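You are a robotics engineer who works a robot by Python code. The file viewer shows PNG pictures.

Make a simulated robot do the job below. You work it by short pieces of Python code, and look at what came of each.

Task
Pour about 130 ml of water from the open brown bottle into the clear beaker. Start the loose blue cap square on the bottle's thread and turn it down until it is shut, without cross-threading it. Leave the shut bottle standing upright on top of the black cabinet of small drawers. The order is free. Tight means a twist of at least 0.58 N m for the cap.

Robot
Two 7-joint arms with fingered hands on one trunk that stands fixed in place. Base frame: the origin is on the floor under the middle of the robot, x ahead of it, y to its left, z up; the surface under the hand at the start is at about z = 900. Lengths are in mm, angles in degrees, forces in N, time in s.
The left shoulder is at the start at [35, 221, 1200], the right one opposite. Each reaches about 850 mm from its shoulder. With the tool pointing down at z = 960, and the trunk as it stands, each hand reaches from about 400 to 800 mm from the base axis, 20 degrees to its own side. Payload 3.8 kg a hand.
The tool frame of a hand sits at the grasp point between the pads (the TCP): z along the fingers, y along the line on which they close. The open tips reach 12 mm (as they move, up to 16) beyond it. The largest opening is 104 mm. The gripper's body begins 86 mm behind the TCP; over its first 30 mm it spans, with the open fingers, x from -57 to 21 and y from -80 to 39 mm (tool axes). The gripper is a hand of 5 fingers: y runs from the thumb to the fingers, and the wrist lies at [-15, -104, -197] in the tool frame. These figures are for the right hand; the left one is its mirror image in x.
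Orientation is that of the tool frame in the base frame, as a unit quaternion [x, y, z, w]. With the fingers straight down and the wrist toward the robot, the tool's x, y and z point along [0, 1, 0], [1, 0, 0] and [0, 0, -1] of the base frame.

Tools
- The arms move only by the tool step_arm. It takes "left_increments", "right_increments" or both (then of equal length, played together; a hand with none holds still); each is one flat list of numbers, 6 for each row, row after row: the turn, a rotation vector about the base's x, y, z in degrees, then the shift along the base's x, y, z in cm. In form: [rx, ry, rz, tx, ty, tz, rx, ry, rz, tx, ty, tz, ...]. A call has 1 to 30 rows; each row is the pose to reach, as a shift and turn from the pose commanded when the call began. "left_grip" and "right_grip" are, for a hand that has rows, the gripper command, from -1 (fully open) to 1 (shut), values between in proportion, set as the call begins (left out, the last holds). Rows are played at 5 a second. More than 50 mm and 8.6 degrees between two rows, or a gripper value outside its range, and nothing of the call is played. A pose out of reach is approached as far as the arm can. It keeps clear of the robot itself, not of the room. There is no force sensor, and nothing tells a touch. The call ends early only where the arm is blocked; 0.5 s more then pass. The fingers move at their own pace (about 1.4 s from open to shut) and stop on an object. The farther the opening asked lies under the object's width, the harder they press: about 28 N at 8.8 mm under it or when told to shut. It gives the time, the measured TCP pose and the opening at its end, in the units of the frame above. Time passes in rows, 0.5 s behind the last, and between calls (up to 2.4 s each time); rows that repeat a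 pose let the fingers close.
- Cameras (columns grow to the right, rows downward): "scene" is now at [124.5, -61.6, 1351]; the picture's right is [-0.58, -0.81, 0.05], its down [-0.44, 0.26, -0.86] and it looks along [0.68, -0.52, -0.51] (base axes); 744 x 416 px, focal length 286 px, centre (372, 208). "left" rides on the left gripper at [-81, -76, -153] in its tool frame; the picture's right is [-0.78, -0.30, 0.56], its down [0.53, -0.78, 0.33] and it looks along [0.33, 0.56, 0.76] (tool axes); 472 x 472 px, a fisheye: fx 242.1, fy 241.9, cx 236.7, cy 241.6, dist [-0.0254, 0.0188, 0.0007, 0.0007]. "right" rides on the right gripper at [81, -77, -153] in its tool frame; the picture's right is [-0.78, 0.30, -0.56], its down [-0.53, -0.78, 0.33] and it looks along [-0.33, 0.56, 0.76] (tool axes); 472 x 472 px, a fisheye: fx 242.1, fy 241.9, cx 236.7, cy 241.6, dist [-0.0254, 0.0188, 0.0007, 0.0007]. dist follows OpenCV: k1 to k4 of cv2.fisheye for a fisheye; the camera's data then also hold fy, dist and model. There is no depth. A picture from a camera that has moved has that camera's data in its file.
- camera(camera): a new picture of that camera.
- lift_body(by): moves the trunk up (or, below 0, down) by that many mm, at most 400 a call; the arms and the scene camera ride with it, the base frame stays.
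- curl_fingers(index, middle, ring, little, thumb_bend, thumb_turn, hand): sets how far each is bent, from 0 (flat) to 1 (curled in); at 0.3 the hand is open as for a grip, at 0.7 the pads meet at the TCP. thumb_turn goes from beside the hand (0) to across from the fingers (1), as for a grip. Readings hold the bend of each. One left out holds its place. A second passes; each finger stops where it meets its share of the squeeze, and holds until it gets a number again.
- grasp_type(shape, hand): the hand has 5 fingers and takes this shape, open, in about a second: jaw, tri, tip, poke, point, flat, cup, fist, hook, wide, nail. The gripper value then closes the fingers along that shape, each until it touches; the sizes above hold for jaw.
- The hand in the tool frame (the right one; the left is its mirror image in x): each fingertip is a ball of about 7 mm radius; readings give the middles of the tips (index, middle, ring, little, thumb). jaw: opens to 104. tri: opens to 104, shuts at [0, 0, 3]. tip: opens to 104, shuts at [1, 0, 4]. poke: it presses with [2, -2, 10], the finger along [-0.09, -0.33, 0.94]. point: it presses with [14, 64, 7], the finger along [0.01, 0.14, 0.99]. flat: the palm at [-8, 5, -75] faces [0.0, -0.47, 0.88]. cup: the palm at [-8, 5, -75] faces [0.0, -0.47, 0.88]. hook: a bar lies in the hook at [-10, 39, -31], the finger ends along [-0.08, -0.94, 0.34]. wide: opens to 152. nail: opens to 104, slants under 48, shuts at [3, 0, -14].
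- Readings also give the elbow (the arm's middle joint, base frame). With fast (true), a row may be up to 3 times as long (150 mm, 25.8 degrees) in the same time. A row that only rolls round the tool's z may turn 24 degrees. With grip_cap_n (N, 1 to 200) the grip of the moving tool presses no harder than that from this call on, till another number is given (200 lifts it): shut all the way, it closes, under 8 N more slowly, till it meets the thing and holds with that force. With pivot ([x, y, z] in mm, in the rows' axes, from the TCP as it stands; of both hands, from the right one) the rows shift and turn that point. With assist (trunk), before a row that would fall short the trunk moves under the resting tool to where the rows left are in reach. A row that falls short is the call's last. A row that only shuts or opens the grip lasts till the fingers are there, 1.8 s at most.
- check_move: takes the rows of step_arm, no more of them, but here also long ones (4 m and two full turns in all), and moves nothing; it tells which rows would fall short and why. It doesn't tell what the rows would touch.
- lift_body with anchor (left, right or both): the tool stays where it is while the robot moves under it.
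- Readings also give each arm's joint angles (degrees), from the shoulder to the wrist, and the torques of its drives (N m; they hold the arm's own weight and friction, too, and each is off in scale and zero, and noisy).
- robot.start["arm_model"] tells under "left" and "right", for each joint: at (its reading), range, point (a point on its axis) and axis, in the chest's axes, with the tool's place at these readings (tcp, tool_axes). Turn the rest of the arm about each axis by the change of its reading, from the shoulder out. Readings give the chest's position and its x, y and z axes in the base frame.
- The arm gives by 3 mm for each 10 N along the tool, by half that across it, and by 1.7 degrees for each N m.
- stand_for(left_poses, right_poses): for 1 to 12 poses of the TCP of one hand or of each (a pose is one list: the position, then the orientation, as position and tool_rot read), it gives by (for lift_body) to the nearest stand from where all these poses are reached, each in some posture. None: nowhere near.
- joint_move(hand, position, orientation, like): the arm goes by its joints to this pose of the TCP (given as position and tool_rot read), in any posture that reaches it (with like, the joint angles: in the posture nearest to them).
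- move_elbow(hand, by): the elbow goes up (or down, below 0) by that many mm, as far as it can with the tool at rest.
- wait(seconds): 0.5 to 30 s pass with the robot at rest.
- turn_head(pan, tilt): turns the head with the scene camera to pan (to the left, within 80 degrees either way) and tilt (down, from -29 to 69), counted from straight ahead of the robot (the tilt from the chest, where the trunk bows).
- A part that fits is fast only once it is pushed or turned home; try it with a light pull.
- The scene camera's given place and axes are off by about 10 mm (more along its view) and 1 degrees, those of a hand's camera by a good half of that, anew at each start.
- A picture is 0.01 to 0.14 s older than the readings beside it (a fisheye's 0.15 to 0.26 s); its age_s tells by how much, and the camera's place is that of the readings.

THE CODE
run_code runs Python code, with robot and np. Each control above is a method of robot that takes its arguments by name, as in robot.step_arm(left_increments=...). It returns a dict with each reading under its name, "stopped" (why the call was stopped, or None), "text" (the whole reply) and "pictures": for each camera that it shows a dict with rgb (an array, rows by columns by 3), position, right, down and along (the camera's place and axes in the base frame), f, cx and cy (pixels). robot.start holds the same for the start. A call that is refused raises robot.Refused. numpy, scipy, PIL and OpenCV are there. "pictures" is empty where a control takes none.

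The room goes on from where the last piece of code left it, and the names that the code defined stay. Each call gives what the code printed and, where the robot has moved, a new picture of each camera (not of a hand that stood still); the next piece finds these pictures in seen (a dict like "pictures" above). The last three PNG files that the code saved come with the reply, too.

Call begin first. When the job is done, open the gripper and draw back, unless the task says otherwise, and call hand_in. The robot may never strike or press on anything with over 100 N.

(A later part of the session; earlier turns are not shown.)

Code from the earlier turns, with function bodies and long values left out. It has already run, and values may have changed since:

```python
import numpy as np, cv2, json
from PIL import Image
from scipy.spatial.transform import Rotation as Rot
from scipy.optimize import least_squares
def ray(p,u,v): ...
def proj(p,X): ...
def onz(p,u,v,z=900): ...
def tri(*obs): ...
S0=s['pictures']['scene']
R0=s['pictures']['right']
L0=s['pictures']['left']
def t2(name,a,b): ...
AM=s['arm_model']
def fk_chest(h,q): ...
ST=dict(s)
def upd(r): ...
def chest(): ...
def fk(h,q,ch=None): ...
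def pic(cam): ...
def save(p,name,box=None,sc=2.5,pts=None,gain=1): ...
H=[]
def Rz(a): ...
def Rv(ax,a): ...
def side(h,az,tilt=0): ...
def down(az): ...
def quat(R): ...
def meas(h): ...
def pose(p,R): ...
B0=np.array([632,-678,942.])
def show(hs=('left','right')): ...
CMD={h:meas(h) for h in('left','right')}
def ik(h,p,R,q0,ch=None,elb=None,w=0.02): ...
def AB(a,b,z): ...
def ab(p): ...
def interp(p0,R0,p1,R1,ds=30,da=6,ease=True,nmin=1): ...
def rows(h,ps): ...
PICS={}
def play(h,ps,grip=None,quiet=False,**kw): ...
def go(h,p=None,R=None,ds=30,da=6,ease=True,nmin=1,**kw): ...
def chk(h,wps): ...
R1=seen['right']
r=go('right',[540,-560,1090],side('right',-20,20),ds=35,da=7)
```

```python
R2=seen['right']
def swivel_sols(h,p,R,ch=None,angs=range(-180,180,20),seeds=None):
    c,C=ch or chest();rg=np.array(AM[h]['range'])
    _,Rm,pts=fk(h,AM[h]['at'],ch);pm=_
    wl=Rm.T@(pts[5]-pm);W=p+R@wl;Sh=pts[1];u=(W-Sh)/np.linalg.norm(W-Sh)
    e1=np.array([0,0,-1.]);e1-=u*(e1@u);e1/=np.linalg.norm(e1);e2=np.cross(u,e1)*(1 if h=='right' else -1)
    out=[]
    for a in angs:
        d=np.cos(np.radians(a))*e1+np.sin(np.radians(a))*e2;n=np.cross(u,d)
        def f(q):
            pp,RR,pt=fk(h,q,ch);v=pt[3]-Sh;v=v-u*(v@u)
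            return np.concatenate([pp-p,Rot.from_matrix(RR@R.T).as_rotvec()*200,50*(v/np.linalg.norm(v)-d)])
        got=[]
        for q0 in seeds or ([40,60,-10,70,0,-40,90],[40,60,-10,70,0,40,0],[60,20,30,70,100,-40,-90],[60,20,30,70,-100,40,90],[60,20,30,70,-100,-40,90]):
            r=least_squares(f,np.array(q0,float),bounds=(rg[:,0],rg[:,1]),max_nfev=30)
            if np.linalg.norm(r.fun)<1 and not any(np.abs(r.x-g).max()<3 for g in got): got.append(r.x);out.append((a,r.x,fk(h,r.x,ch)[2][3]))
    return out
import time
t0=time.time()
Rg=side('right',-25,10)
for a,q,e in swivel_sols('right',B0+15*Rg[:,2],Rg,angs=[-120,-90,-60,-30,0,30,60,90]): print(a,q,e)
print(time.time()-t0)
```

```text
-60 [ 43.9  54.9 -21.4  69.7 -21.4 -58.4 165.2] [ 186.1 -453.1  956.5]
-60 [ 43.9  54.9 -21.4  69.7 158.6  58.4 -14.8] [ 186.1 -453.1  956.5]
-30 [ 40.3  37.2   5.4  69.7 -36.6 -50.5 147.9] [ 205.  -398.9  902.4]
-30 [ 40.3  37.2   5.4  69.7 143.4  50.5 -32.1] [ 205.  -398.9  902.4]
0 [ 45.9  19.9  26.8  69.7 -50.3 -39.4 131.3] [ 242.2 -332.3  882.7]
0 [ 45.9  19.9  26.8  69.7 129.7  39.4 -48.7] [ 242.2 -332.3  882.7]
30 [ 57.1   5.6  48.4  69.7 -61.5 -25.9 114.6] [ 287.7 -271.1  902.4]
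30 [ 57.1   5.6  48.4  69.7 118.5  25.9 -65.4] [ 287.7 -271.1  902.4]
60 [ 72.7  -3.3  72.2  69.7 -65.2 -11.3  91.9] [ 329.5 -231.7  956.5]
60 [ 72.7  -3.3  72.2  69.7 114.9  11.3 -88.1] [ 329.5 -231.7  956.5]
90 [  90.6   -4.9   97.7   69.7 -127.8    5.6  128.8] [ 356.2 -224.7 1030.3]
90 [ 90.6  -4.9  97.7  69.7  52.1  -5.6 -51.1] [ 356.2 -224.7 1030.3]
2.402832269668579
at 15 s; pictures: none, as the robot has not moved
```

```python
for az,t in[(-25,20),(-35,15),(-35,25),(-45,15),(-45,25)]:
    Rg=side('right',az,t);print(az,t)
    for a,q,e in swivel_sols('right',B0+15*Rg[:,2],Rg,angs=[-110,-90,-75,-60],seeds=[[40,60,-10,70,0,-40,150]]): print('  ',a,q,e)
print(tri((R2,221,252),(R1,90,271),(S0,1092/2.5,440/2.5),(R0,615/2.5,630/2.5)))
save(R2,'a.png',(190,220,310,340),8,gain=1.8);save(R1,'b.png',(50,230,170,350),8,gain=1.8)
```

```text
-25 20
   -90 [ 77.5  68.9 -73.7  70.2   7.4 -62.9 169.8] [ 192.6 -482.4 1044.8]
   -75 [ 58.   64.1 -43.8  70.2  -1.1 -63.3 160.7] [ 189.1 -474.  1005.8]
   -60 [ 47.9  56.5 -23.   70.2  -9.6 -62.6 151.6] [ 191.6 -457.4  969.5]
-35 15
   -75 [ 64.9  58.5 -51.6  63.5  -7.4 -72.  170.3] [ 217.9 -457.1 1002.5]
   -60 [ 55.2  52.2 -31.1  63.5 -18.  -70.3 162.7] [ 218.7 -441.7  970.1]
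-35 25
   -90 [ 85.9  62.1 -80.7  62.4  14.  -73.1 166.6] [ 226.6 -464.7 1051.6]
   -75 [ 70.5  59.  -54.7  62.4   3.  -74.2 159.1] [ 224.2 -458.1 1017.1]
   -60 [ 60.3  53.1 -33.6  62.4  -8.  -73.9 151.4] [ 226.5 -443.9  985. ]
-45 15
   -60 [ 65.4  46.9 -39.9  52.6 -19.5 -78.  166.9] [ 254.3 -420.5  983. ]
-45 25
   -90 [ 89.1  53.7 -83.6  51.2  15.3 -80.  169. ] [ 261.5 -438.3 1051.4]
   -75 [ 78.3  51.7 -61.6  51.2   2.6 -80.9 162.9] [ 259.5 -433.2 1024. ]
   -60 [ 70.   47.4 -41.9  51.2 -10.1 -80.5 156.7] [ 261.  -421.9  998.5]
(array([ 612.2, -670.4, 1030.6]), array([ 8.3,  8.3, 10.8, 12.9]))
at 15 s; pictures: a.png, b.png
```

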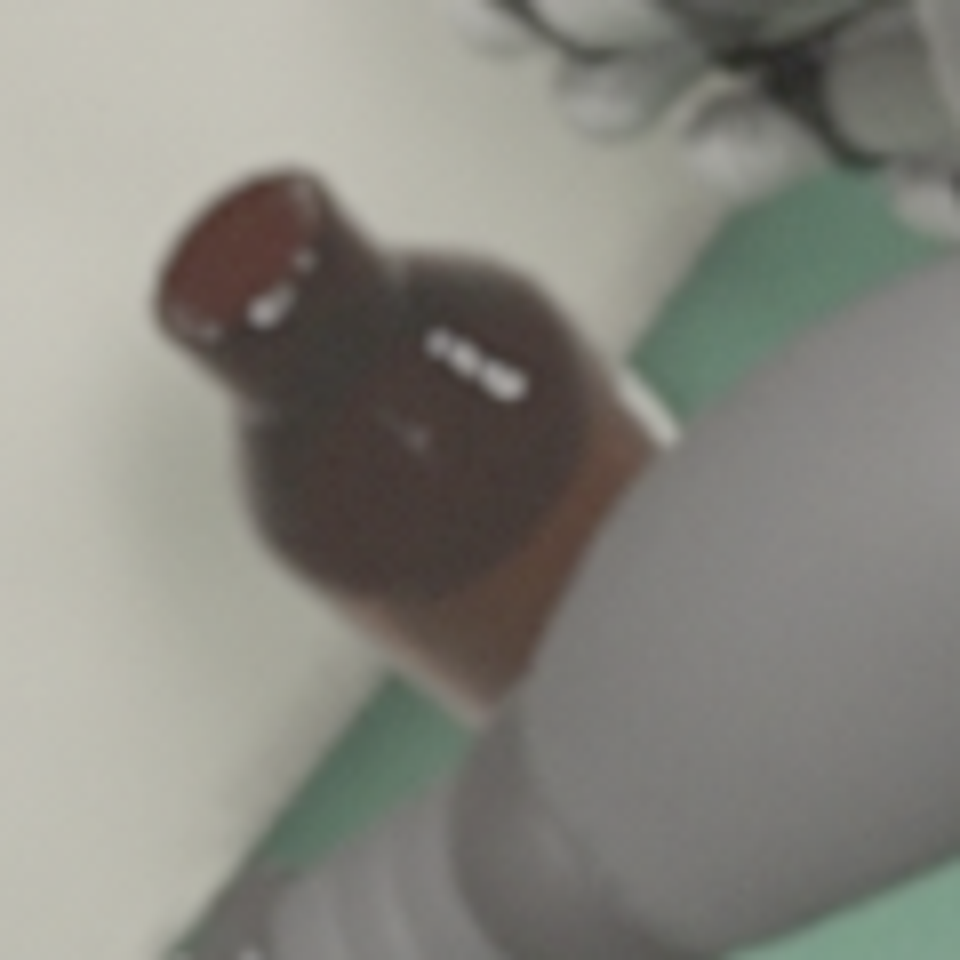

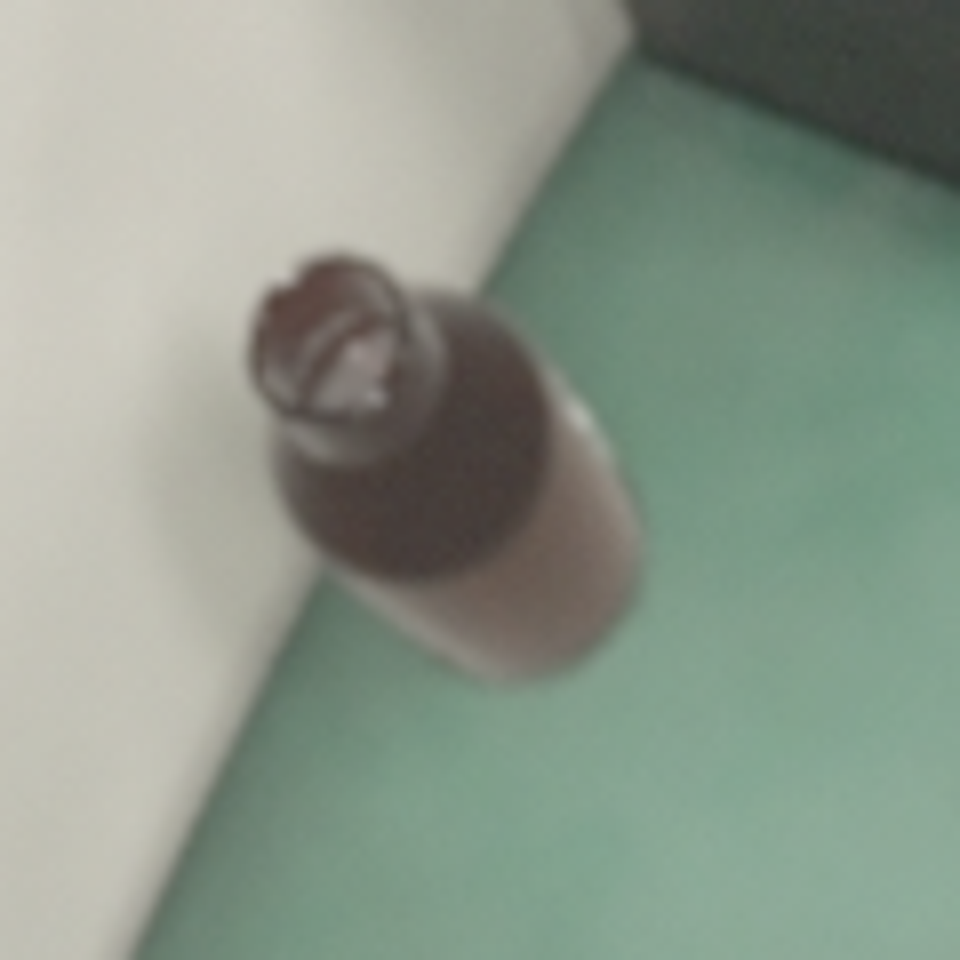

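```python
DB=[]
def add(cam,p): p=dict(p);p['cam']=cam;DB.append(p);return p
for p in (S0,*H,seen['scene']): add('scene',p)
for p in (R0,R1,R2): add('right',p)
add('left',L0)
def snap(cam): return add(cam,pic(cam))
def axis7(h,R): return R@np.array([0,0.602,0.7986])
Ra=side('right',0,35)
Ra=Rv(axis7('right',Ra),-35)@Ra
go('right',[600,-470,1090],Ra,ds=35,da=7);A1=snap('right');save(A1,'a.png',sc=2)
Rb=side('right',30,35);Rb=Rv(axis7('right',Rb),-70)@Rb
go('right',[620,-380,1080],Rb,ds=35,da=7);A2=snap('right');save(A2,'b.png',sc=2)
```

```text
right [ 601.8 -470.  1088.6] dp [ 1.8  0.  -1.4] dr [0.4 0.2 0.2] open 103.8 q [0.1, 122.3, 14.1, 106.4, 57.3, -63.1, 117.7] elb [132.0, -462.2, 1243.9]
t 17.2 chest [30.6, -0.3, 1097.8] 12.0 None
right [ 621.2 -379.3 1077.6] dp [ 1.2  0.7 -2.4] dr [-0.   0.3  0.1] open 103.8 q [0.4, 127.7, 11.9, 107.4, 66.0, -35.2, 68.1] elb [132.9, -447.6, 1263.3]
t 19.7 chest [29.7, -0.7, 1098.7] 11.9 None
at 20 s; pictures: scene, right, a.png, b.png
```

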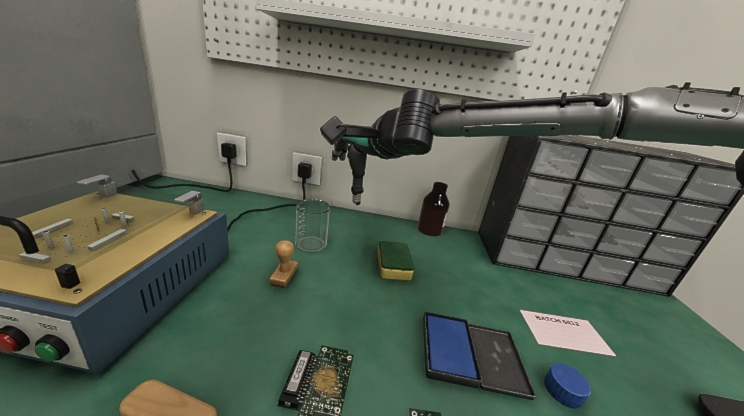

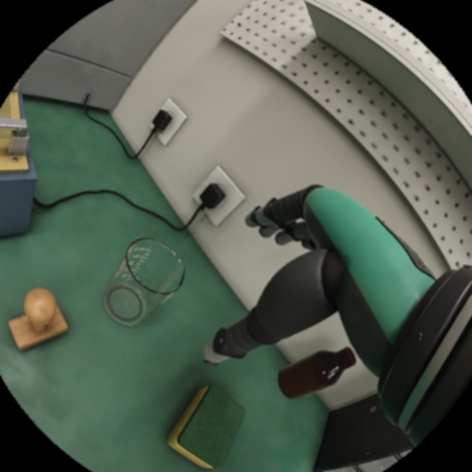

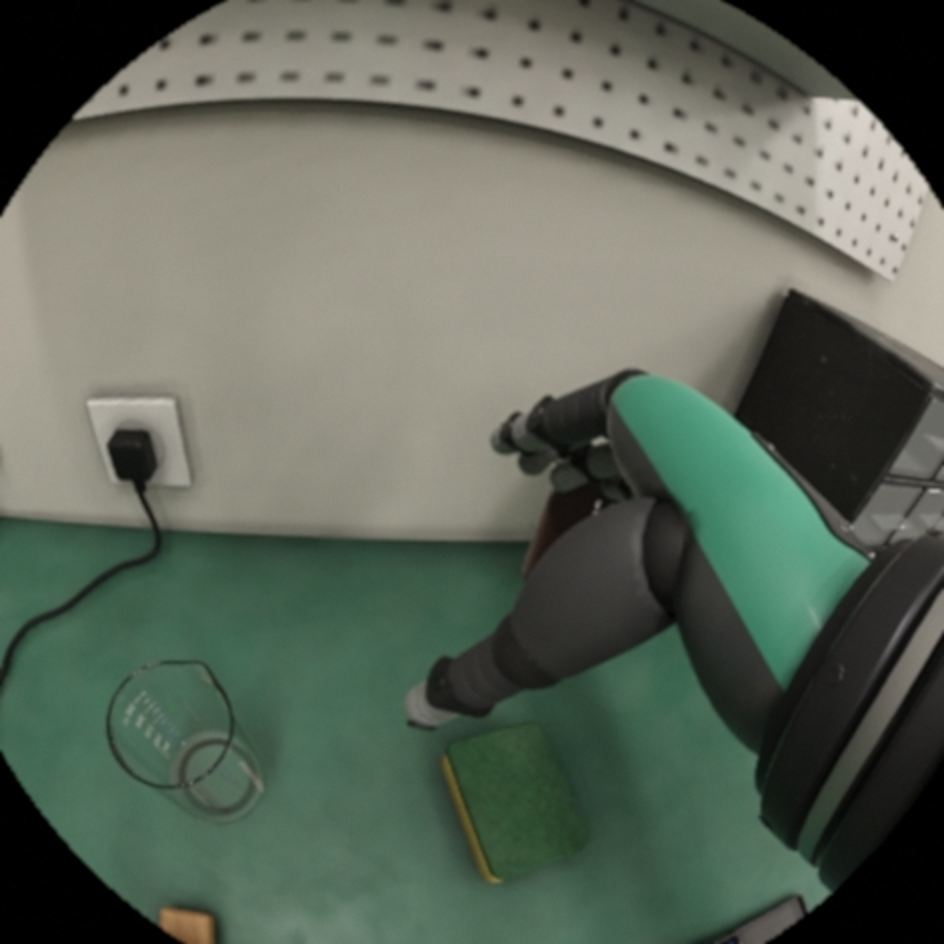

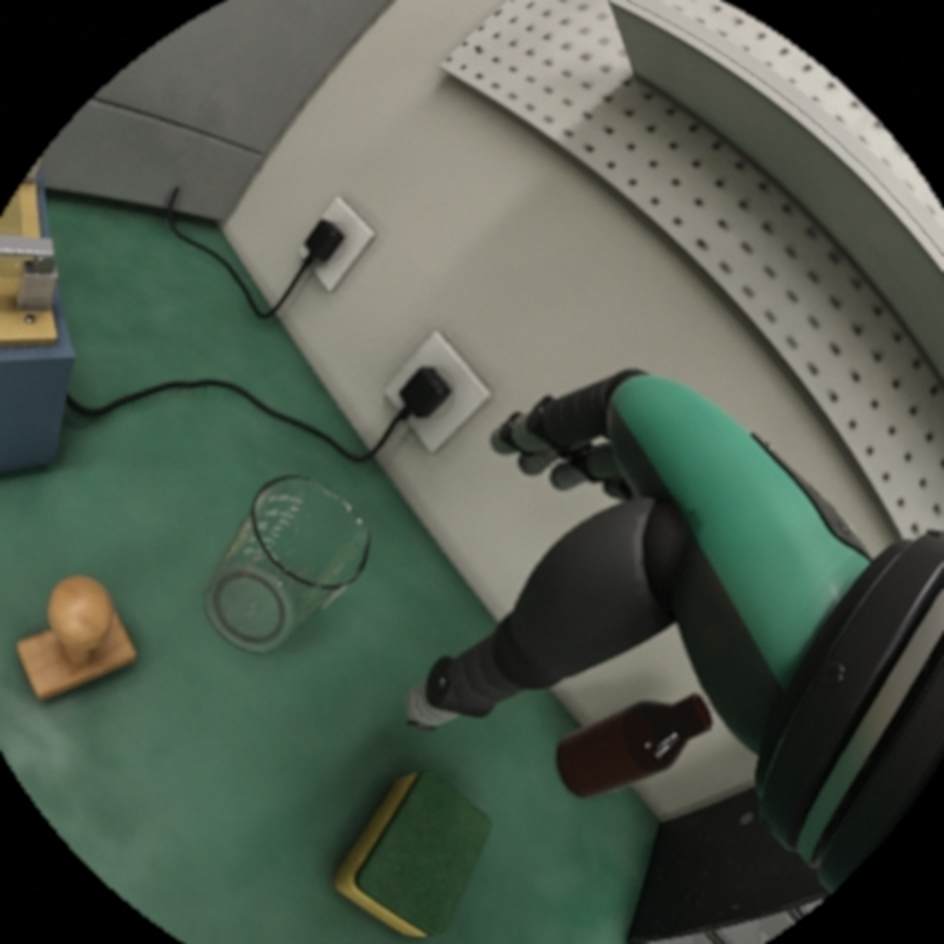

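```python
OBS=[]
def ob(i,sc,**k):
    for n,(U,V) in k.items(): OBS.append((i,n,(U+.5)/sc-.5,(V+.5)/sc-.5))
# DB: 0 S0,1-3 H,4 scene low,5 R0,6 R1,7 R2,8 L0,9 A1,10 A2
ob(0,2.5,pLL=(545,183),pLR=(1415,257),s2TL=(754,380),s2TR=(821,387),s2BR=(821,451),s1TL=(583,346),s1TR=(647,352),s1BR=(655,417),cFLb=(1212,617),cFLt=(1304,342),cBLt=(1259,297),kTL=(1257,724),kBR=(1451,816),kTR=(1403,737),kBL=(1283,798),cFRt=(1828,392))
ob(1,2,pLR=(677,146),s2TL=(63,329),s2TR=(169,323),s2BR=(193,390),cBLt=(582,183),cFLt=(612,213),cFLb=(619,434),cFRt=(895,210))
ob(2,2,s1TL=(903,95),s1TR=(956,106),s1BR=(942,169),s2TL=(1042,149),s2TR=(1106,165),s2BR=(1078,231))
ob(3,2,pLL=(425,293),pLR=(1075,345),s1TL=(444,412),s1TR=(495,416),s1BR=(498,467),s2TL=(579,438),s2TR=(632,443),s2BR=(632,492),cBLt=(964,374),cFLt=(1002,412),cFLb=(952,629),cFRt=(1389,444),kTL=(998,725),kTR=(1123,734),kBR=(1170,809),kBL=(1025,797))
ob(4,1,pLL=(206,57),pLR=(582,112),kTL=(520,310),kBR=(615,355),cFLb=(493,264))
ob(5,2.5,pLL=(556,145),kTL=(412,843),kTR=(458,939),kBR=(403,967),kBL=(353,866),cFLb=(519,790),cFRt=(800,1107))
ob(6,1,pLR=(152,64),cBLt=(98,125),cFLt=(198,147),cFLb=(192,262),cFRt=(267,68))
ob(7,1,pLR=(240,31),cBLt=(203,93),cFLt=(292,53),s2TL=(78,397),s2TR=(121,410))
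ob(9,2,s2TL=(86,399),s2TR=(176,397),s2BR=(191,486),pLR=(893,280),cBLt=(791,290))
ob(10,2,s1TL=(338,196),s1TR=(375,233),s1BR=(332,292),s2TL=(437,330),s2TR=(492,393),s2BR=(433,452),pLL=(442,67))
CAL={c:np.zeros(6) for c in('scene','right','left')}
def cor(p,cal=None):
    c=(cal or CAL)[p['cam']];M=np.column_stack([p['right'],p['down'],p['along']]);M=Rot.from_matrix(M).as_matrix()
    q=dict(p);q['position']=p['position']+M@c[:3];M2=M@Rot.from_rotvec(np.radians(c[3:])).as_matrix()
    q['right'],q['down'],q['along']=M2.T;return q
names=sorted({o[1] for o in OBS})
X0=np.array([tri(*[(DB[i],u,v) for i,n,u,v in OBS if n==m])[0] for m in names])
def unpack(x): return dict(scene=x[:6],right=x[6:12],left=x[12:18]),x[18:].reshape(-1,3)
sig=np.array([7,7,12,.8,.8,.8]+[4,4,6,.5,.5,.5]*2)
def f(x):
    cal,X=unpack(x);cs={i:cor(DB[i],cal) for i in{o[0] for o in OBS}}
    return np.concatenate([proj(cs[i],X[names.index(n)])-(u,v) for i,n,u,v in OBS]+[0.6*x[:18]/sig])
r=least_squares(f,np.concatenate([np.zeros(18),X0.ravel()]),loss='soft_l1')
CAL,X=unpack(r.x);PT=dict(zip(names,X));print(CAL,np.sqrt(np.mean(r.fun**2)),np.abs(r.fun).max())
for n in names: print(n,PT[n],ab(PT[n]))
```

```text
{'scene': array([ 4.1, -4.1,  8.3,  0.1,  0.4, -0.3]), 'right': array([-5.1,  4.1,  3.7, -0.6, -0.3,  0.5]), 'left': array([-0., -0., -0.,  0., -0., -0.])} 3.5979700849180705 38.41780514054636
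cBLt [ 532.8 -786.5 1197.4] [ 932.9 -179.4 1197.4]
cFLb [ 424.7 -683.4  898.5] [ 783.5 -182.9  898.5]
cFLt [ 422.5 -682.9 1193.8] [ 781.6 -184.2 1193.8]
cFRt [ 144.8 -956.4 1196.7] [ 778.7 -573.9 1196.7]
kBL [ 253.6 -530.9  900.1] [ 554.7 -196.1  900.1]
kBR [ 170.2 -624.8  903.1] [ 562.2 -321.5  903.1]
kTL [ 308.5 -581.1  903.5] [ 629.  -192.8  903.5]
kTR [ 226.1 -670.   910.4] [ 633.7 -313.9  910.4]
pLL [1078.5 -238.7 1248.7] [ 931.4  593.8 1248.7]
pLR [ 436.1 -870.  1249.6] [ 923.6 -306.8 1249.6]
s1BR [1028.1 -307.1  977.6] [944.2 509.9 977.6]
s1TL [1091.6 -247.  1060.5] [ 946.5  597.2 1060.5]
s1TR [1026.2 -306.6 1063.6] [ 942.4  508.8 1063.6]
s2BR [ 876.5 -463.4  955.3] [947.5 292.1 955.3]
s2TL [ 964.3 -415.8 1029. ] [ 975.9  387.8 1029. ]
s2TR [ 868.4 -461.4 1042.8] [ 940.3  287.7 1042.8]
at 20 s; pictures: none, as the robot has not moved
```

```python
for k,o in enumerate(OBS):
    e=r.fun[2*k:2*k+2]
    if np.hypot(*e)>1.2: print(o[:2],e)
for p in DB: print(p['cam'],p['position'],p['along'],p['age_s'])
```

```text
(0, 'kTR') [1.3 0.1]
(1, 's2TR') [-1.9  0.1]
(1, 'cFLt') [0.8 0.9]
(2, 's2TL') [-1.2  0.1]
(2, 's2TR') [1. 1.]
(4, 'pLR') [-3.1 -0.1]
(5, 'cFRt') [ 1.  -1.4]
(6, 'pLR') [-0.2 -2.7]
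(7, 'pLR') [ 2.  -0.1]
(7, 's2TL') [-12.5  22.4]
(7, 's2TR') [-38.4  -9.3]
(9, 's2TL') [ 3.3 -1.8]
(9, 's2TR') [-0.5  2.3]
(10, 's2TL') [0.  1.4]
(10, 'pLL') [-2.2  0.5]
scene [ 124.5  -61.6 1351. ] [ 0.7 -0.5 -0.5] 0.048
scene [  74.2  -97.4 1349.1] [ 0.3 -0.8 -0.5] 0.042
scene [ 133.5   -0.1 1326.2] [ 0.7  0.  -0.7] 0.046
scene [ 126.1  -66.6 1372.5] [ 0.7 -0.6 -0.3] 0.047
scene [ 179.7  -66.6 1252. ] [ 0.7 -0.6 -0.4] 0.036
right [ 242.  -395.3 1576.6] [ 0.6 -0.3 -0.8] 0.213
right [ 509.6 -470.9 1371.4] [-0.4 -0.4 -0.8] 0.228
right [ 458.4 -447.8 1215.8] [ 0.4 -0.7 -0.6] 0.235
left [ 354.7  -88.4 1622.9] [ 0.6  0.3 -0.8] 0.229
right [ 549.8 -351.  1227.2] [ 0.4 -0.7 -0.6] 0.225
right [ 504.6 -268.6 1178.1] [ 0.7 -0.5 -0.4] 0.232
at 20 s; pictures: none, as the robot has not moved
```

```python
OBS=[o for o in OBS if not(o[0]==7 and o[1].startswith('s2')) and o[:2]!=(4,'pLR')]
ob(7,1,s2TR=(78,397),s2BR=(121,410))
r=least_squares(f,r.x,loss='soft_l1')
CAL,X=unpack(r.x);PT=dict(zip(names,X));print(CAL,np.sqrt(np.mean(r.fun**2)),np.abs(r.fun).max())
for n in names: print(n,PT[n],ab(PT[n]))
# rectified pegboard views
def rectify(p,O,ex,ey,w,h,res=1):
    U,V=np.meshgrid(np.arange(w),np.arange(h));X=O+U.reshape(-1,1)*ex*res+V.reshape(-1,1)*ey*res
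    uv=proj(p,X).reshape(h,w,2).astype(np.float32)
    return cv2.remap(p['rgb'],uv[...,0],uv[...,1],cv2.INTER_CUBIC)
ex=PT['pLR']-PT['pLL'];print(np.linalg.norm(ex));ex/=np.linalg.norm(ex)
O=PT['pLL']-ex*20+[0,0,130]
Image.fromarray(np.vstack([rectify(cor(DB[i]),O,ex,np.array([0,0,-1.]),950,150) for i in(0,3,5,6,7,9,10)])).save('a.png')
```

```text
{'scene': array([ 6.3, -3.9,  7.4,  0.2,  0.3, -0.3]), 'right': array([-1.1,  5.2,  2.6, -0.3, -0.6,  0.1]), 'left': array([-0.,  0.,  0., -0.,  0.,  0.])} 0.5095777094881473 2.720148958606387
cBLt [ 532.2 -786.7 1198.4] [ 932.7 -179.9 1198.4]
cFLb [ 423.9 -682.6  900.8] [ 782.4 -182.9  900.8]
cFLt [ 420.8 -682.4 1194.2] [ 780.1 -185.  1194.2]
cFRt [ 145.  -961.  1197.3] [ 782.  -577.  1197.3]
kBL [ 253.7 -534.2  898.7] [ 557.2 -198.4  898.7]
kBR [ 170.  -629.4  901.4] [ 565.2 -324.9  901.4]
kTL [ 308.7 -584.   902.9] [ 631.2 -194.7  902.9]
kTR [ 226.6 -675.1  908.2] [ 637.6 -317.1  908.2]
pLL [1072.2 -237.1 1250.6] [ 925.8  590.5 1250.6]
pLR [ 436.4 -869.9 1251.2] [ 923.7 -306.6 1251.2]
s1BR [1024.  -306.   980.4] [940.5 507.7 980.4]
s1TL [1085.6 -245.6 1063.3] [ 941.3  594.  1063.3]
s1TR [1021.1 -305.2 1066.3] [ 937.9  506.2 1066.3]
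s2BR [ 876.2 -463.9  956.4] [947.6 291.5 956.4]
s2TL [ 930.5 -403.  1043.1] [ 943.   373.  1043.1]
s2TR [ 873.3 -464.1 1043.1] [ 945.7  289.4 1043.1]
897.0637510096158
at 20 s; pictures: a.png
```

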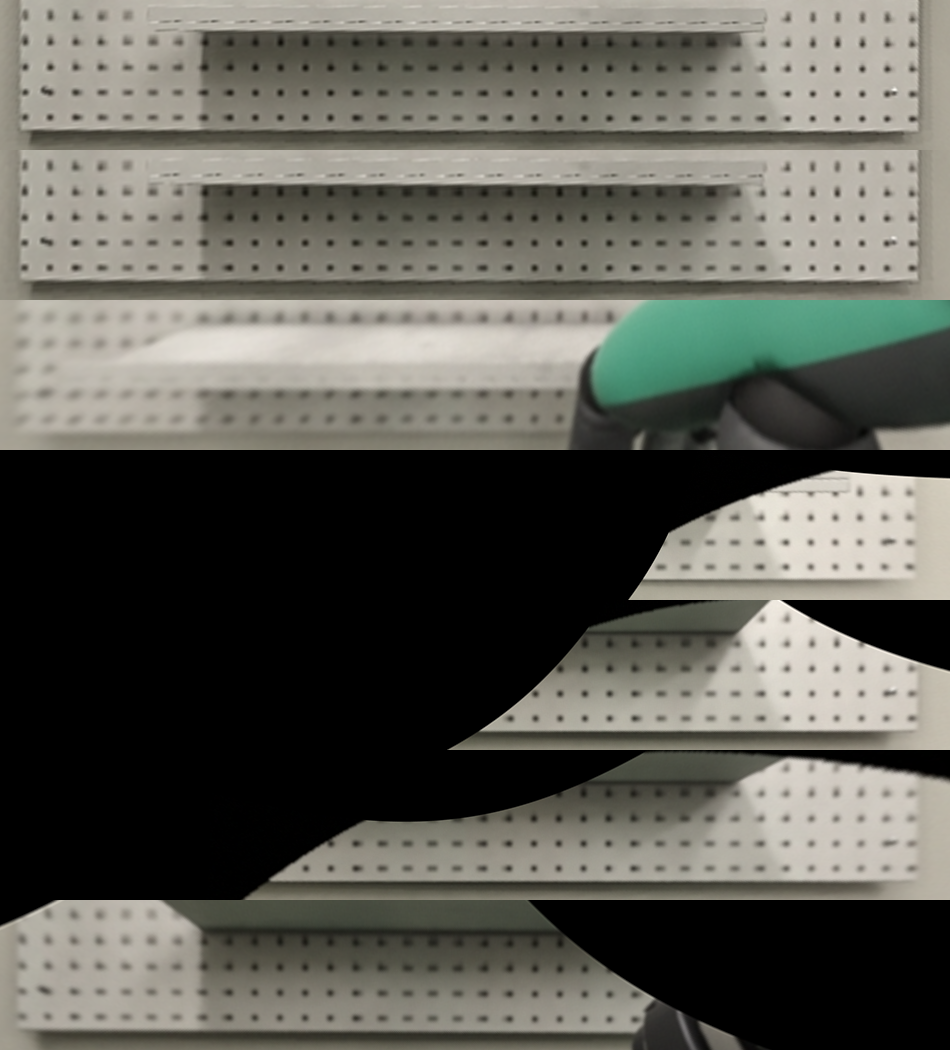

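```python
from scipy import ndimage as ndi
HO=[]
def holes(i,rowsj=range(0,3),plot=False):
    p=cor(DB[i]);O=PT['pLL']-ex*20+[0,0,430]
    im=rectify(p,O,ex,np.array([0,0,-1.]),950,450).astype(float);g=im.mean(2)
    out=[]
    for j in rowsj:
        for k in range(36):
            u0=25+25.37*k;v0=418-25.2*j
            if j==1 and k in(1,34): continue
            if k in(0,35,7) : continue
            w=g[int(v0)-11:int(v0)+12,int(u0)-11:int(u0)+12];c=im[int(v0)-11:int(v0)+12,int(u0)-11:int(u0)+12].reshape(-1,3).mean(0)
            if j==0: w=w[:20]
            bg=np.median(w)
            if bg<60 or np.percentile(w,25)<bg*0.85 or abs(c[0]-c[1])>12 or w.min()>bg*0.8: continue
            d=np.clip(bg-w-0.35*(bg-w.min()),0,None);cy,cx=ndi.center_of_mass(d)
            if abs(cx-11)>7 or abs(cy-11)>7: continue
            Xh=O+ex*(int(u0)-11+cx)+[0,0,-(int(v0)-11+cy)]
            out.append((i,k,j,*proj(p,Xh)))
    return out
for i in(0,1,3,4,6,7,9,10): o=holes(i);HO+=o;print(i,len(o))
def solve(x0=None):
    global CAL,PT,XS,names
    names=sorted({o[1] for o in OBS})
    X0=np.array([PT[m] if m in PT else tri(*[(cor(DB[i]),u,v) for i,n,u,v in OBS if n==m])[0] for m in names])
    Ho=np.array(HO);ids=sorted({o[0] for o in OBS}|set(Ho[:,0].astype(int)))
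    def f(x):
        cal,X=unpack(x[5:]);cs={i:cor(DB[i],cal) for i in ids};e=[]
        exx=np.array([np.cos(x[3]),np.sin(x[3]),0])
        for i in ids:
            m=Ho[Ho[:,0]==i]
            if len(m): e.append((proj(cs[i],x[:3]+m[:,1:2]*x[4]*exx+m[:,2:3]*np.array([0,0,x[4]]))-m[:,3:]).ravel())
        e+=[proj(cs[i],X[names.index(n)])-(u,v) for i,n,u,v in OBS]
        e.append([0.5*(X[k][2]-900.3) for k,n in enumerate(names) if n[0]=='k' or n=='cFLb'])
        return np.concatenate(e+[0.6*x[5:23]/sig])
    x=np.concatenate([PT['pLL']+ex*5+[0,0,12],[np.arctan2(ex[1],ex[0]),25.4],CAL['scene'],CAL['right'],CAL['left'],X0.ravel()])
    r=least_squares(f,x,loss='soft_l1',f_scale=.7,x_scale='jac');CAL,X=unpack(r.x[5:]);PT=dict(zip(names,X));XS=r.x
    print({k:np.round(v,2).tolist() for k,v in CAL.items()},np.sqrt(np.mean(r.fun**2)),np.abs(r.fun).max(),r.x[:3],np.degrees(r.x[3]),r.x[4]);return r
r=solve()
for n in names: print(n,PT[n],ab(PT[n]))
print('bottle top',tri((cor(DB[7]),219.6,251.3),(cor(DB[6]),90.6,271.8),(cor(DB[0]),436.5,175.7),(cor(DB[10]),351,354.5)))
print('beaker top',tri((cor(DB[9]),85.3,361.5),(cor(DB[10]),155,265.5),(cor(DB[0]),321.7,206)))
print('beaker bot',tri((cor(DB[9]),108.3,388),(cor(DB[10]),124.3,303),(cor(DB[0]),322,237.5)))
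print('cap',tri((cor(DB[0]),531,347.3),(cor(DB[5]),115.3,357),(cor(DB[4]),568,381)))
```

```text
0 97
1 69
3 97
4 97
6 24
7 41
9 59
10 65
{'scene': [3.78, -4.71, 7.26, 0.14, 0.5, -0.31], 'right': [0.36, 5.1, 2.95, -0.44, -0.7, -0.03], 'left': [-0.0, -0.0, -0.0, 0.0, -0.0, 0.0]} 0.32407200542213627 4.4567121764341096 [1066.  -240.6 1262.4] -134.81889470087597 25.354936427106992
cBLt [ 532.2 -787.5 1197.7] [ 933.2 -180.5 1197.7]
cFLb [ 423.3 -682.6  900.2] [ 782.  -183.3  900.2]
cFLt [ 420.4 -682.2 1193.6] [ 779.6 -185.1 1193.6]
cFRt [ 143.7 -963.5 1197. ] [ 782.9 -579.7 1197. ]
kBL [ 252.8 -533.1  899.7] [ 555.7 -198.2  899.7]
kBR [ 169.1 -630.5  900.1] [ 565.4 -326.3  900.1]
kTL [ 308.8 -585.9  900.6] [ 632.6 -195.9  900.6]
kTR [ 226.9 -682.4  901. ] [ 643.  -322.1  901. ]
pLL [1070.3 -237.7 1249.5] [ 924.9  588.8 1249.5]
pLR [ 436.2 -871.7 1250.7] [ 924.8 -307.9 1250.7]
s1BR [1022.8 -306.6  980. ] [940.  506.4 980. ]
s1TL [1084.2 -246.3 1062.8] [ 940.8  592.5 1062.8]
s1TR [1020.5 -305.9 1065.7] [ 937.9  505.2 1065.7]
s2BR [ 872.5 -462.9  957.7] [944.3 289.6 957.7]
s2TL [ 927.2 -402.8 1043.6] [ 940.4  370.8 1043.6]
s2TR [ 869.6 -462.9 1044. ] [ 942.2  287.6 1044. ]
bottle top (array([ 606.5, -661. , 1036.8]), array([0.6, 0.6, 0.4, 1.2]))
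beaker top (array([ 675.9, -341.7,  995.7]), array([0.6, 1.2, 1.1]))
beaker bot (array([ 677.9, -341.1,  900.9]), array([0.1, 1. , 1. ]))
cap (array([ 195.9, -480.7,  921.8]), array([1.5, 1.5, 1.5]))
at 20 s; pictures: none, as the robot has not moved
```

```python
def circ(c,r,n=60,R=np.eye(3)):
    t=np.linspace(0,2*np.pi,n,endpoint=False);return np.array(c,float)+(np.stack([r*np.cos(t),r*np.sin(t),0*t],1))@R.T
BK=np.array([677,-341.5,900]);BT=np.array([606.5,-661,900])
Rc=side('right',45,15);print(axis7('right',Rc))
Rc=Rv(axis7('right',Rc),-85)@Rc
pc=np.array([690,-455,1020.])
for n,v in dict(cam=[81,-77,-153],thumb=[0,-60,2],idx=[6,59,3],wrist=[-15,-104,-197]).items(): print(n,pc+Rc@v)
chk('right',[(pc+[0,0,60],Rc),(pc,Rc)])
go('right',pc+[0,0,60],Rc);go('right',pc);A3=snap('right')
uv=proj(cor(A3),BK+[0,0,50]);save(A3,'a.png',(uv[0]-80,uv[1]-80,uv[0]+80,uv[1]+80),6)
```

```text
[ 1.   0.1 -0.2]
cam [ 521.2 -392.2 1078.9]
thumb [ 646.9 -463.9  979.2]
idx [ 734.9 -440.1 1056. ]
wrist [ 485.5 -492.7 1101.2]
every row is in reach
right fingertips at the last pose, as now bent (base frame): [[736.0, -439.0, 1054.0], [740.0, -456.0, 1055.0], [739.0, -473.0, 1059.0], [727.0, -489.0, 1073.0], [649.0, -463.0, 979.0]]
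right [ 691.2 -453.8 1079.3] dp [ 1.2  1.2 -0.7] dr [-0.1  0.2  0.1] open 103.8 q [-12.5, 128.6, 2.6, 83.4, 68.0, 12.0, 54.7] elb [170.1, -449.7, 1247.3]
t 21.4 chest [29.6, -0.8, 1098.7] 11.9 None
right [ 692.1 -454.9 1017.5] dp [ 2.1  0.1 -2.5] dr [-0.2  0.4 -0. ] open 103.8 q [-24.0, 114.6, 19.3, 84.8, 69.4, 5.2, 37.7] elb [168.4, -482.7, 1179.2]
t 22.3 chest [29.9, -0.9, 1098.7] 11.9 None
at 22 s; pictures: scene, right, a.png
```

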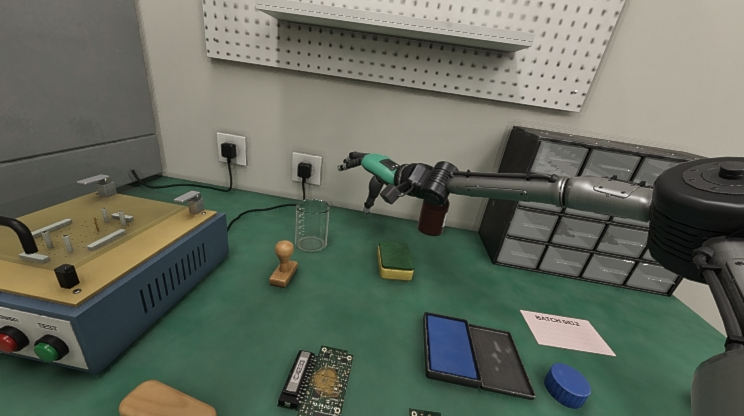

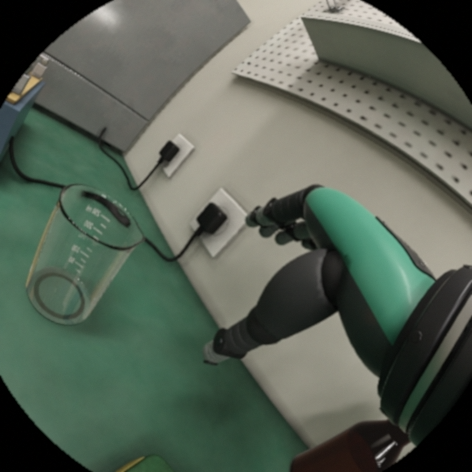

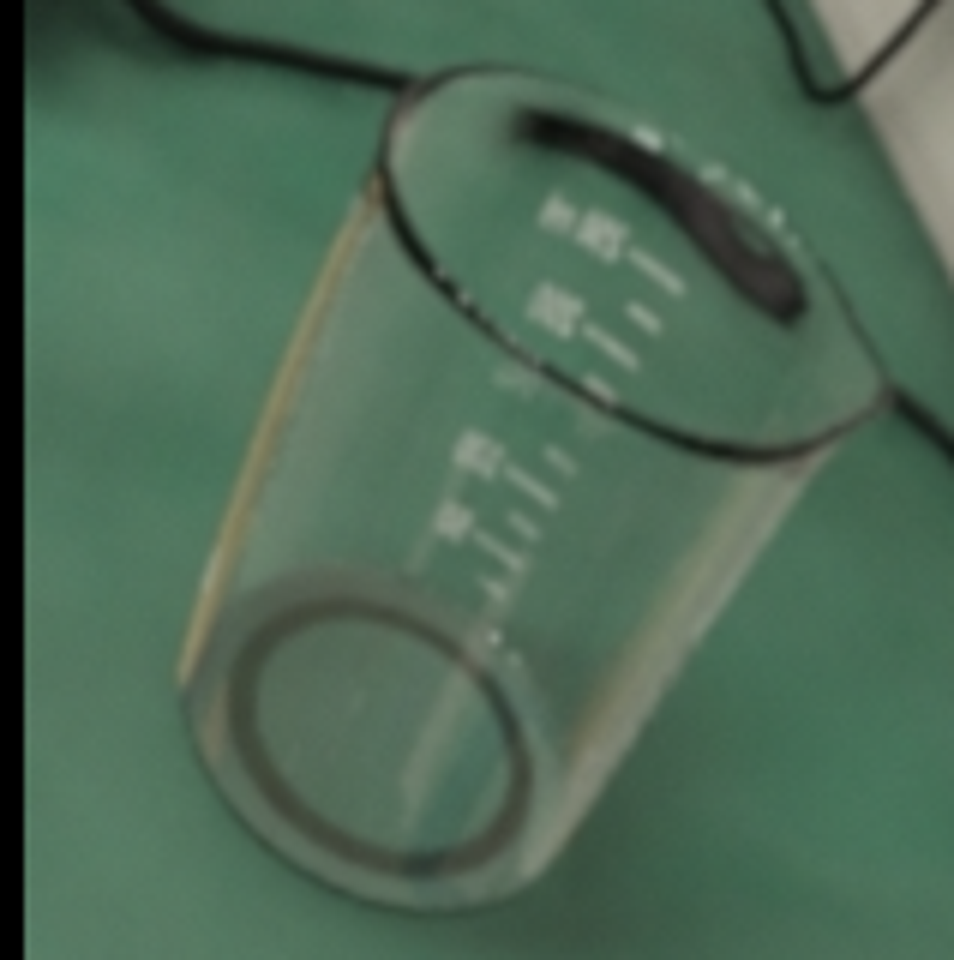

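```python
def virt(p,T,w=600,h=700,mmpp=0.2,up=(0,0,1.),gain=1):
    """upright virtual pinhole view aimed at T; p is a corrected camera"""
    T=np.array(T,float);a=T-p['position'];D=np.linalg.norm(a);a/=D;rt=np.cross(a,up);rt/=np.linalg.norm(rt);dn=np.cross(a,rt)
    im=rectify(p,T-rt*w/2*mmpp-dn*h/2*mmpp,rt,dn,w,h,mmpp)
    if gain!=1: im=(255*(im/255.)**(1/gain)).astype(np.uint8)
    return dict(rgb=im,position=p['position'],right=rt,down=dn,along=a,f=D/mmpp,cx=w/2,cy=h/2)
def draw(v,Xs,col=(255,0,0),r=1):
    for u,w in np.atleast_2d(proj(v,Xs)):
        if abs(u)<1e4 and abs(w)<1e4: cv2.circle(v['rgb'],(int(round(u)),int(round(w))),r,col,-1)
    return v
def out(vs,name): Image.fromarray(np.hstack([v['rgb'] for v in vs])).save(name)
vs=[]
for p in(A1,A2,A3):
    v=virt(cor(p),BK+[0,0,48]);draw(v,circ(BK+[0,0,95],35,40));draw(v,circ(BK,35,40));vs.append(v)
out(vs,'a.png')
vs=[]
for p in(DB[6],DB[7],DB[10],DB[4]):
    v=virt(cor(p),BT+[0,0,70],450,700,.25,gain=1.5)
    for z,rr in[(0,33),(90,33),(137,17)]: draw(v,circ(BT+[0,0,z],rr,30))
    vs.append(v)
out(vs,'b.png')
```

```text
at 22 s; pictures: a.png, b.png
```

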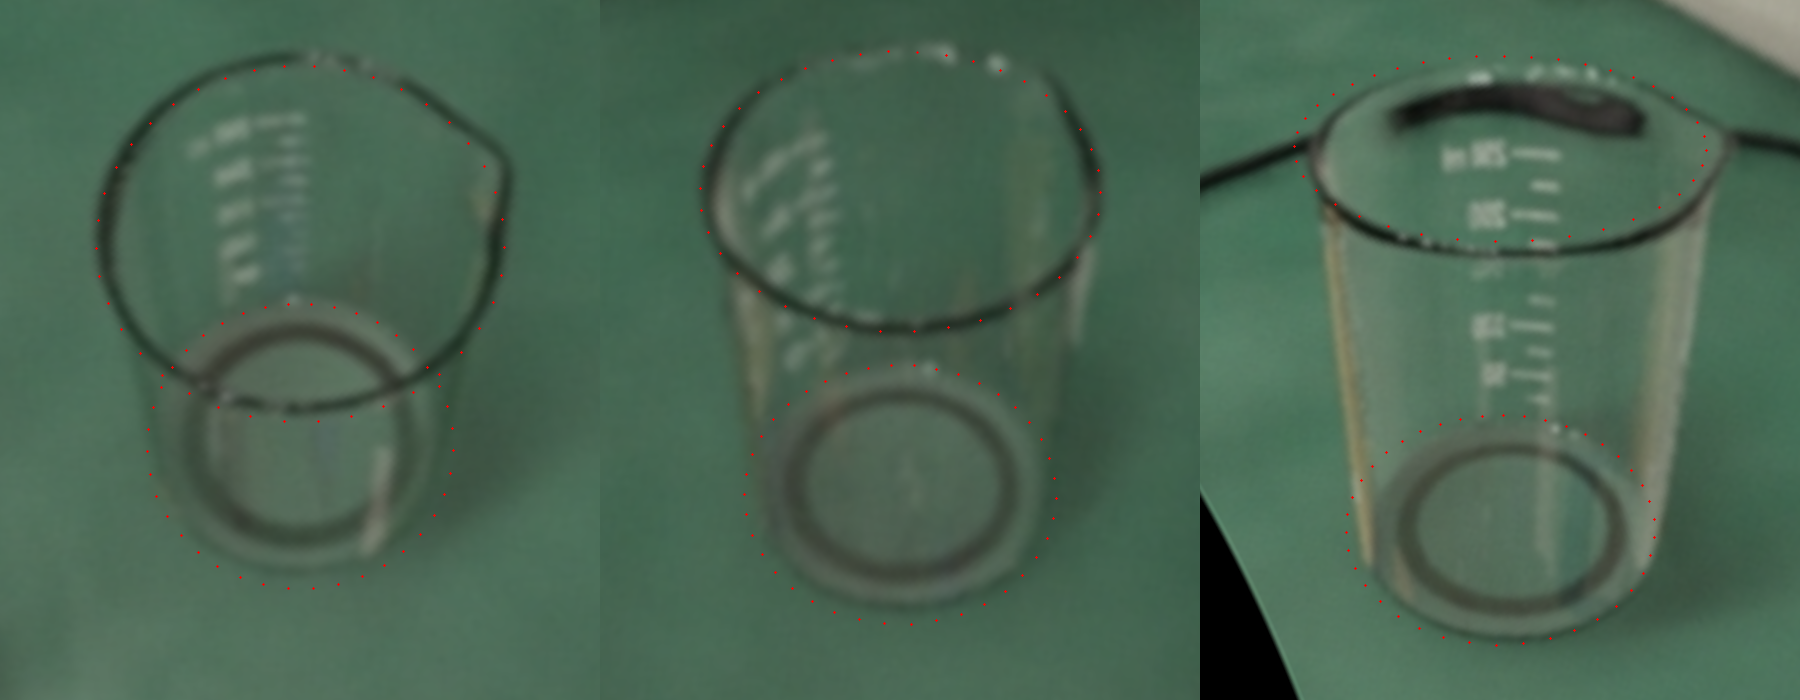

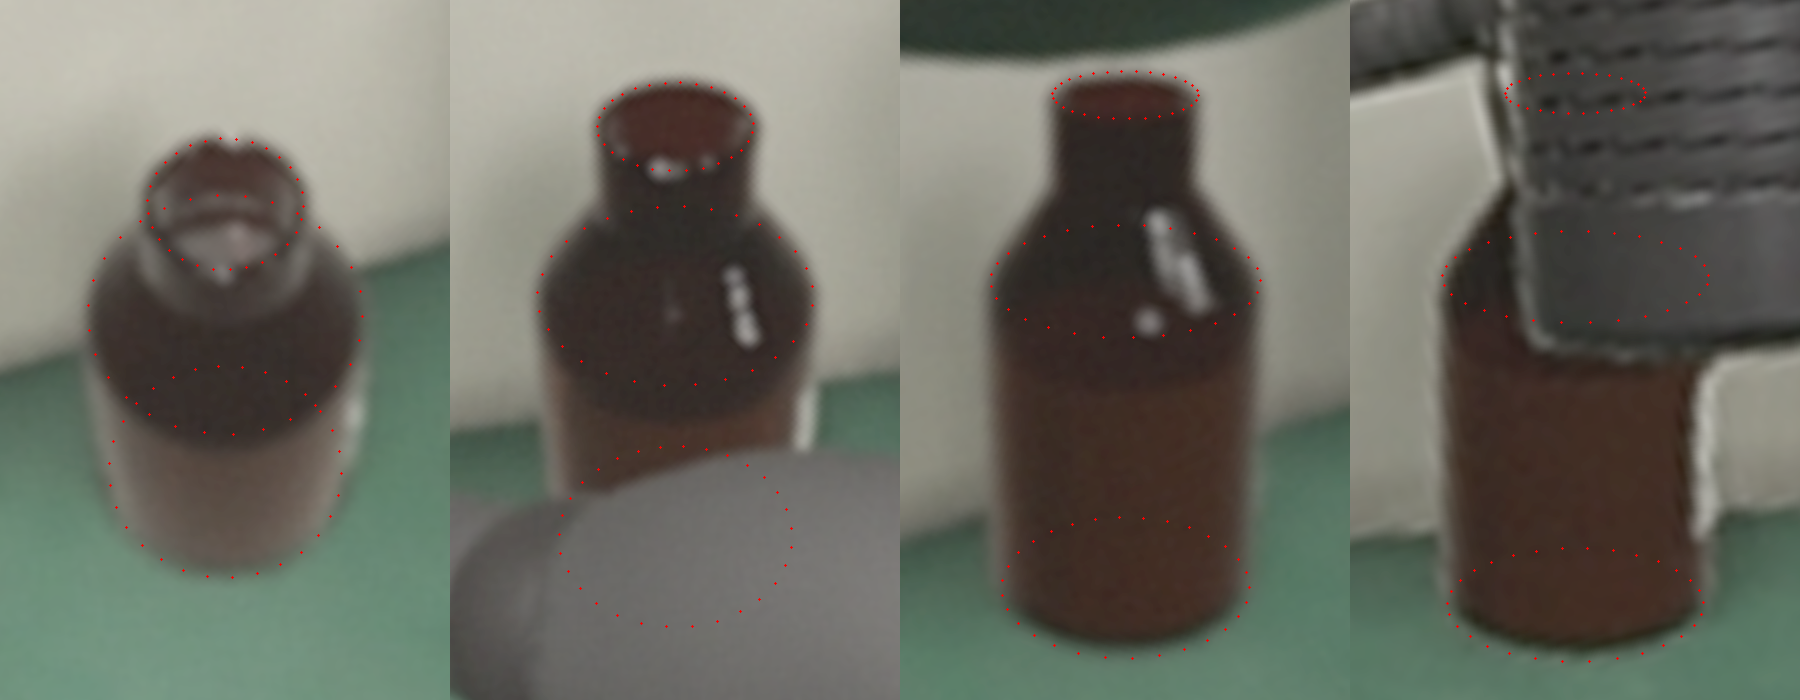

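```python
upd(robot.wait(seconds=1));show(('right',));A4=snap('right');print(A4['position']-A3['position'],(A4['along']-A3['along'])*57.3)
vs=[]
for p in(A3,A4):
    v=virt(cor(p),BK+[0,0,48]);draw(v,circ(BK+[0,0,95],35,40));draw(v,circ(BK,35,40));vs.append(v)
out(vs,'a.png')
save(A4,'b.png',sc=2.5,pts=proj(cor(A4),list(PT.values())+[meas('right')[0]+meas('right')[1]@t for t in ST['right_fingertips']]))
```

```text
right [ 691.9 -454.8 1017.5] dp [ 1.9  0.2 -2.5] dr [-0.1  0.3 -0. ] open 103.8 q [-23.8, 114.7, 19.0, 84.8, 69.4, 5.4, 37.9] elb [168.7, -483.2, 1179.9]
t 23.3 chest [29.8, -0.8, 1098.7] 11.9 None
[-0.2 -0.2 -0.1] [0.  0.1 0. ]
at 23 s; pictures: scene, a.png, b.png
```

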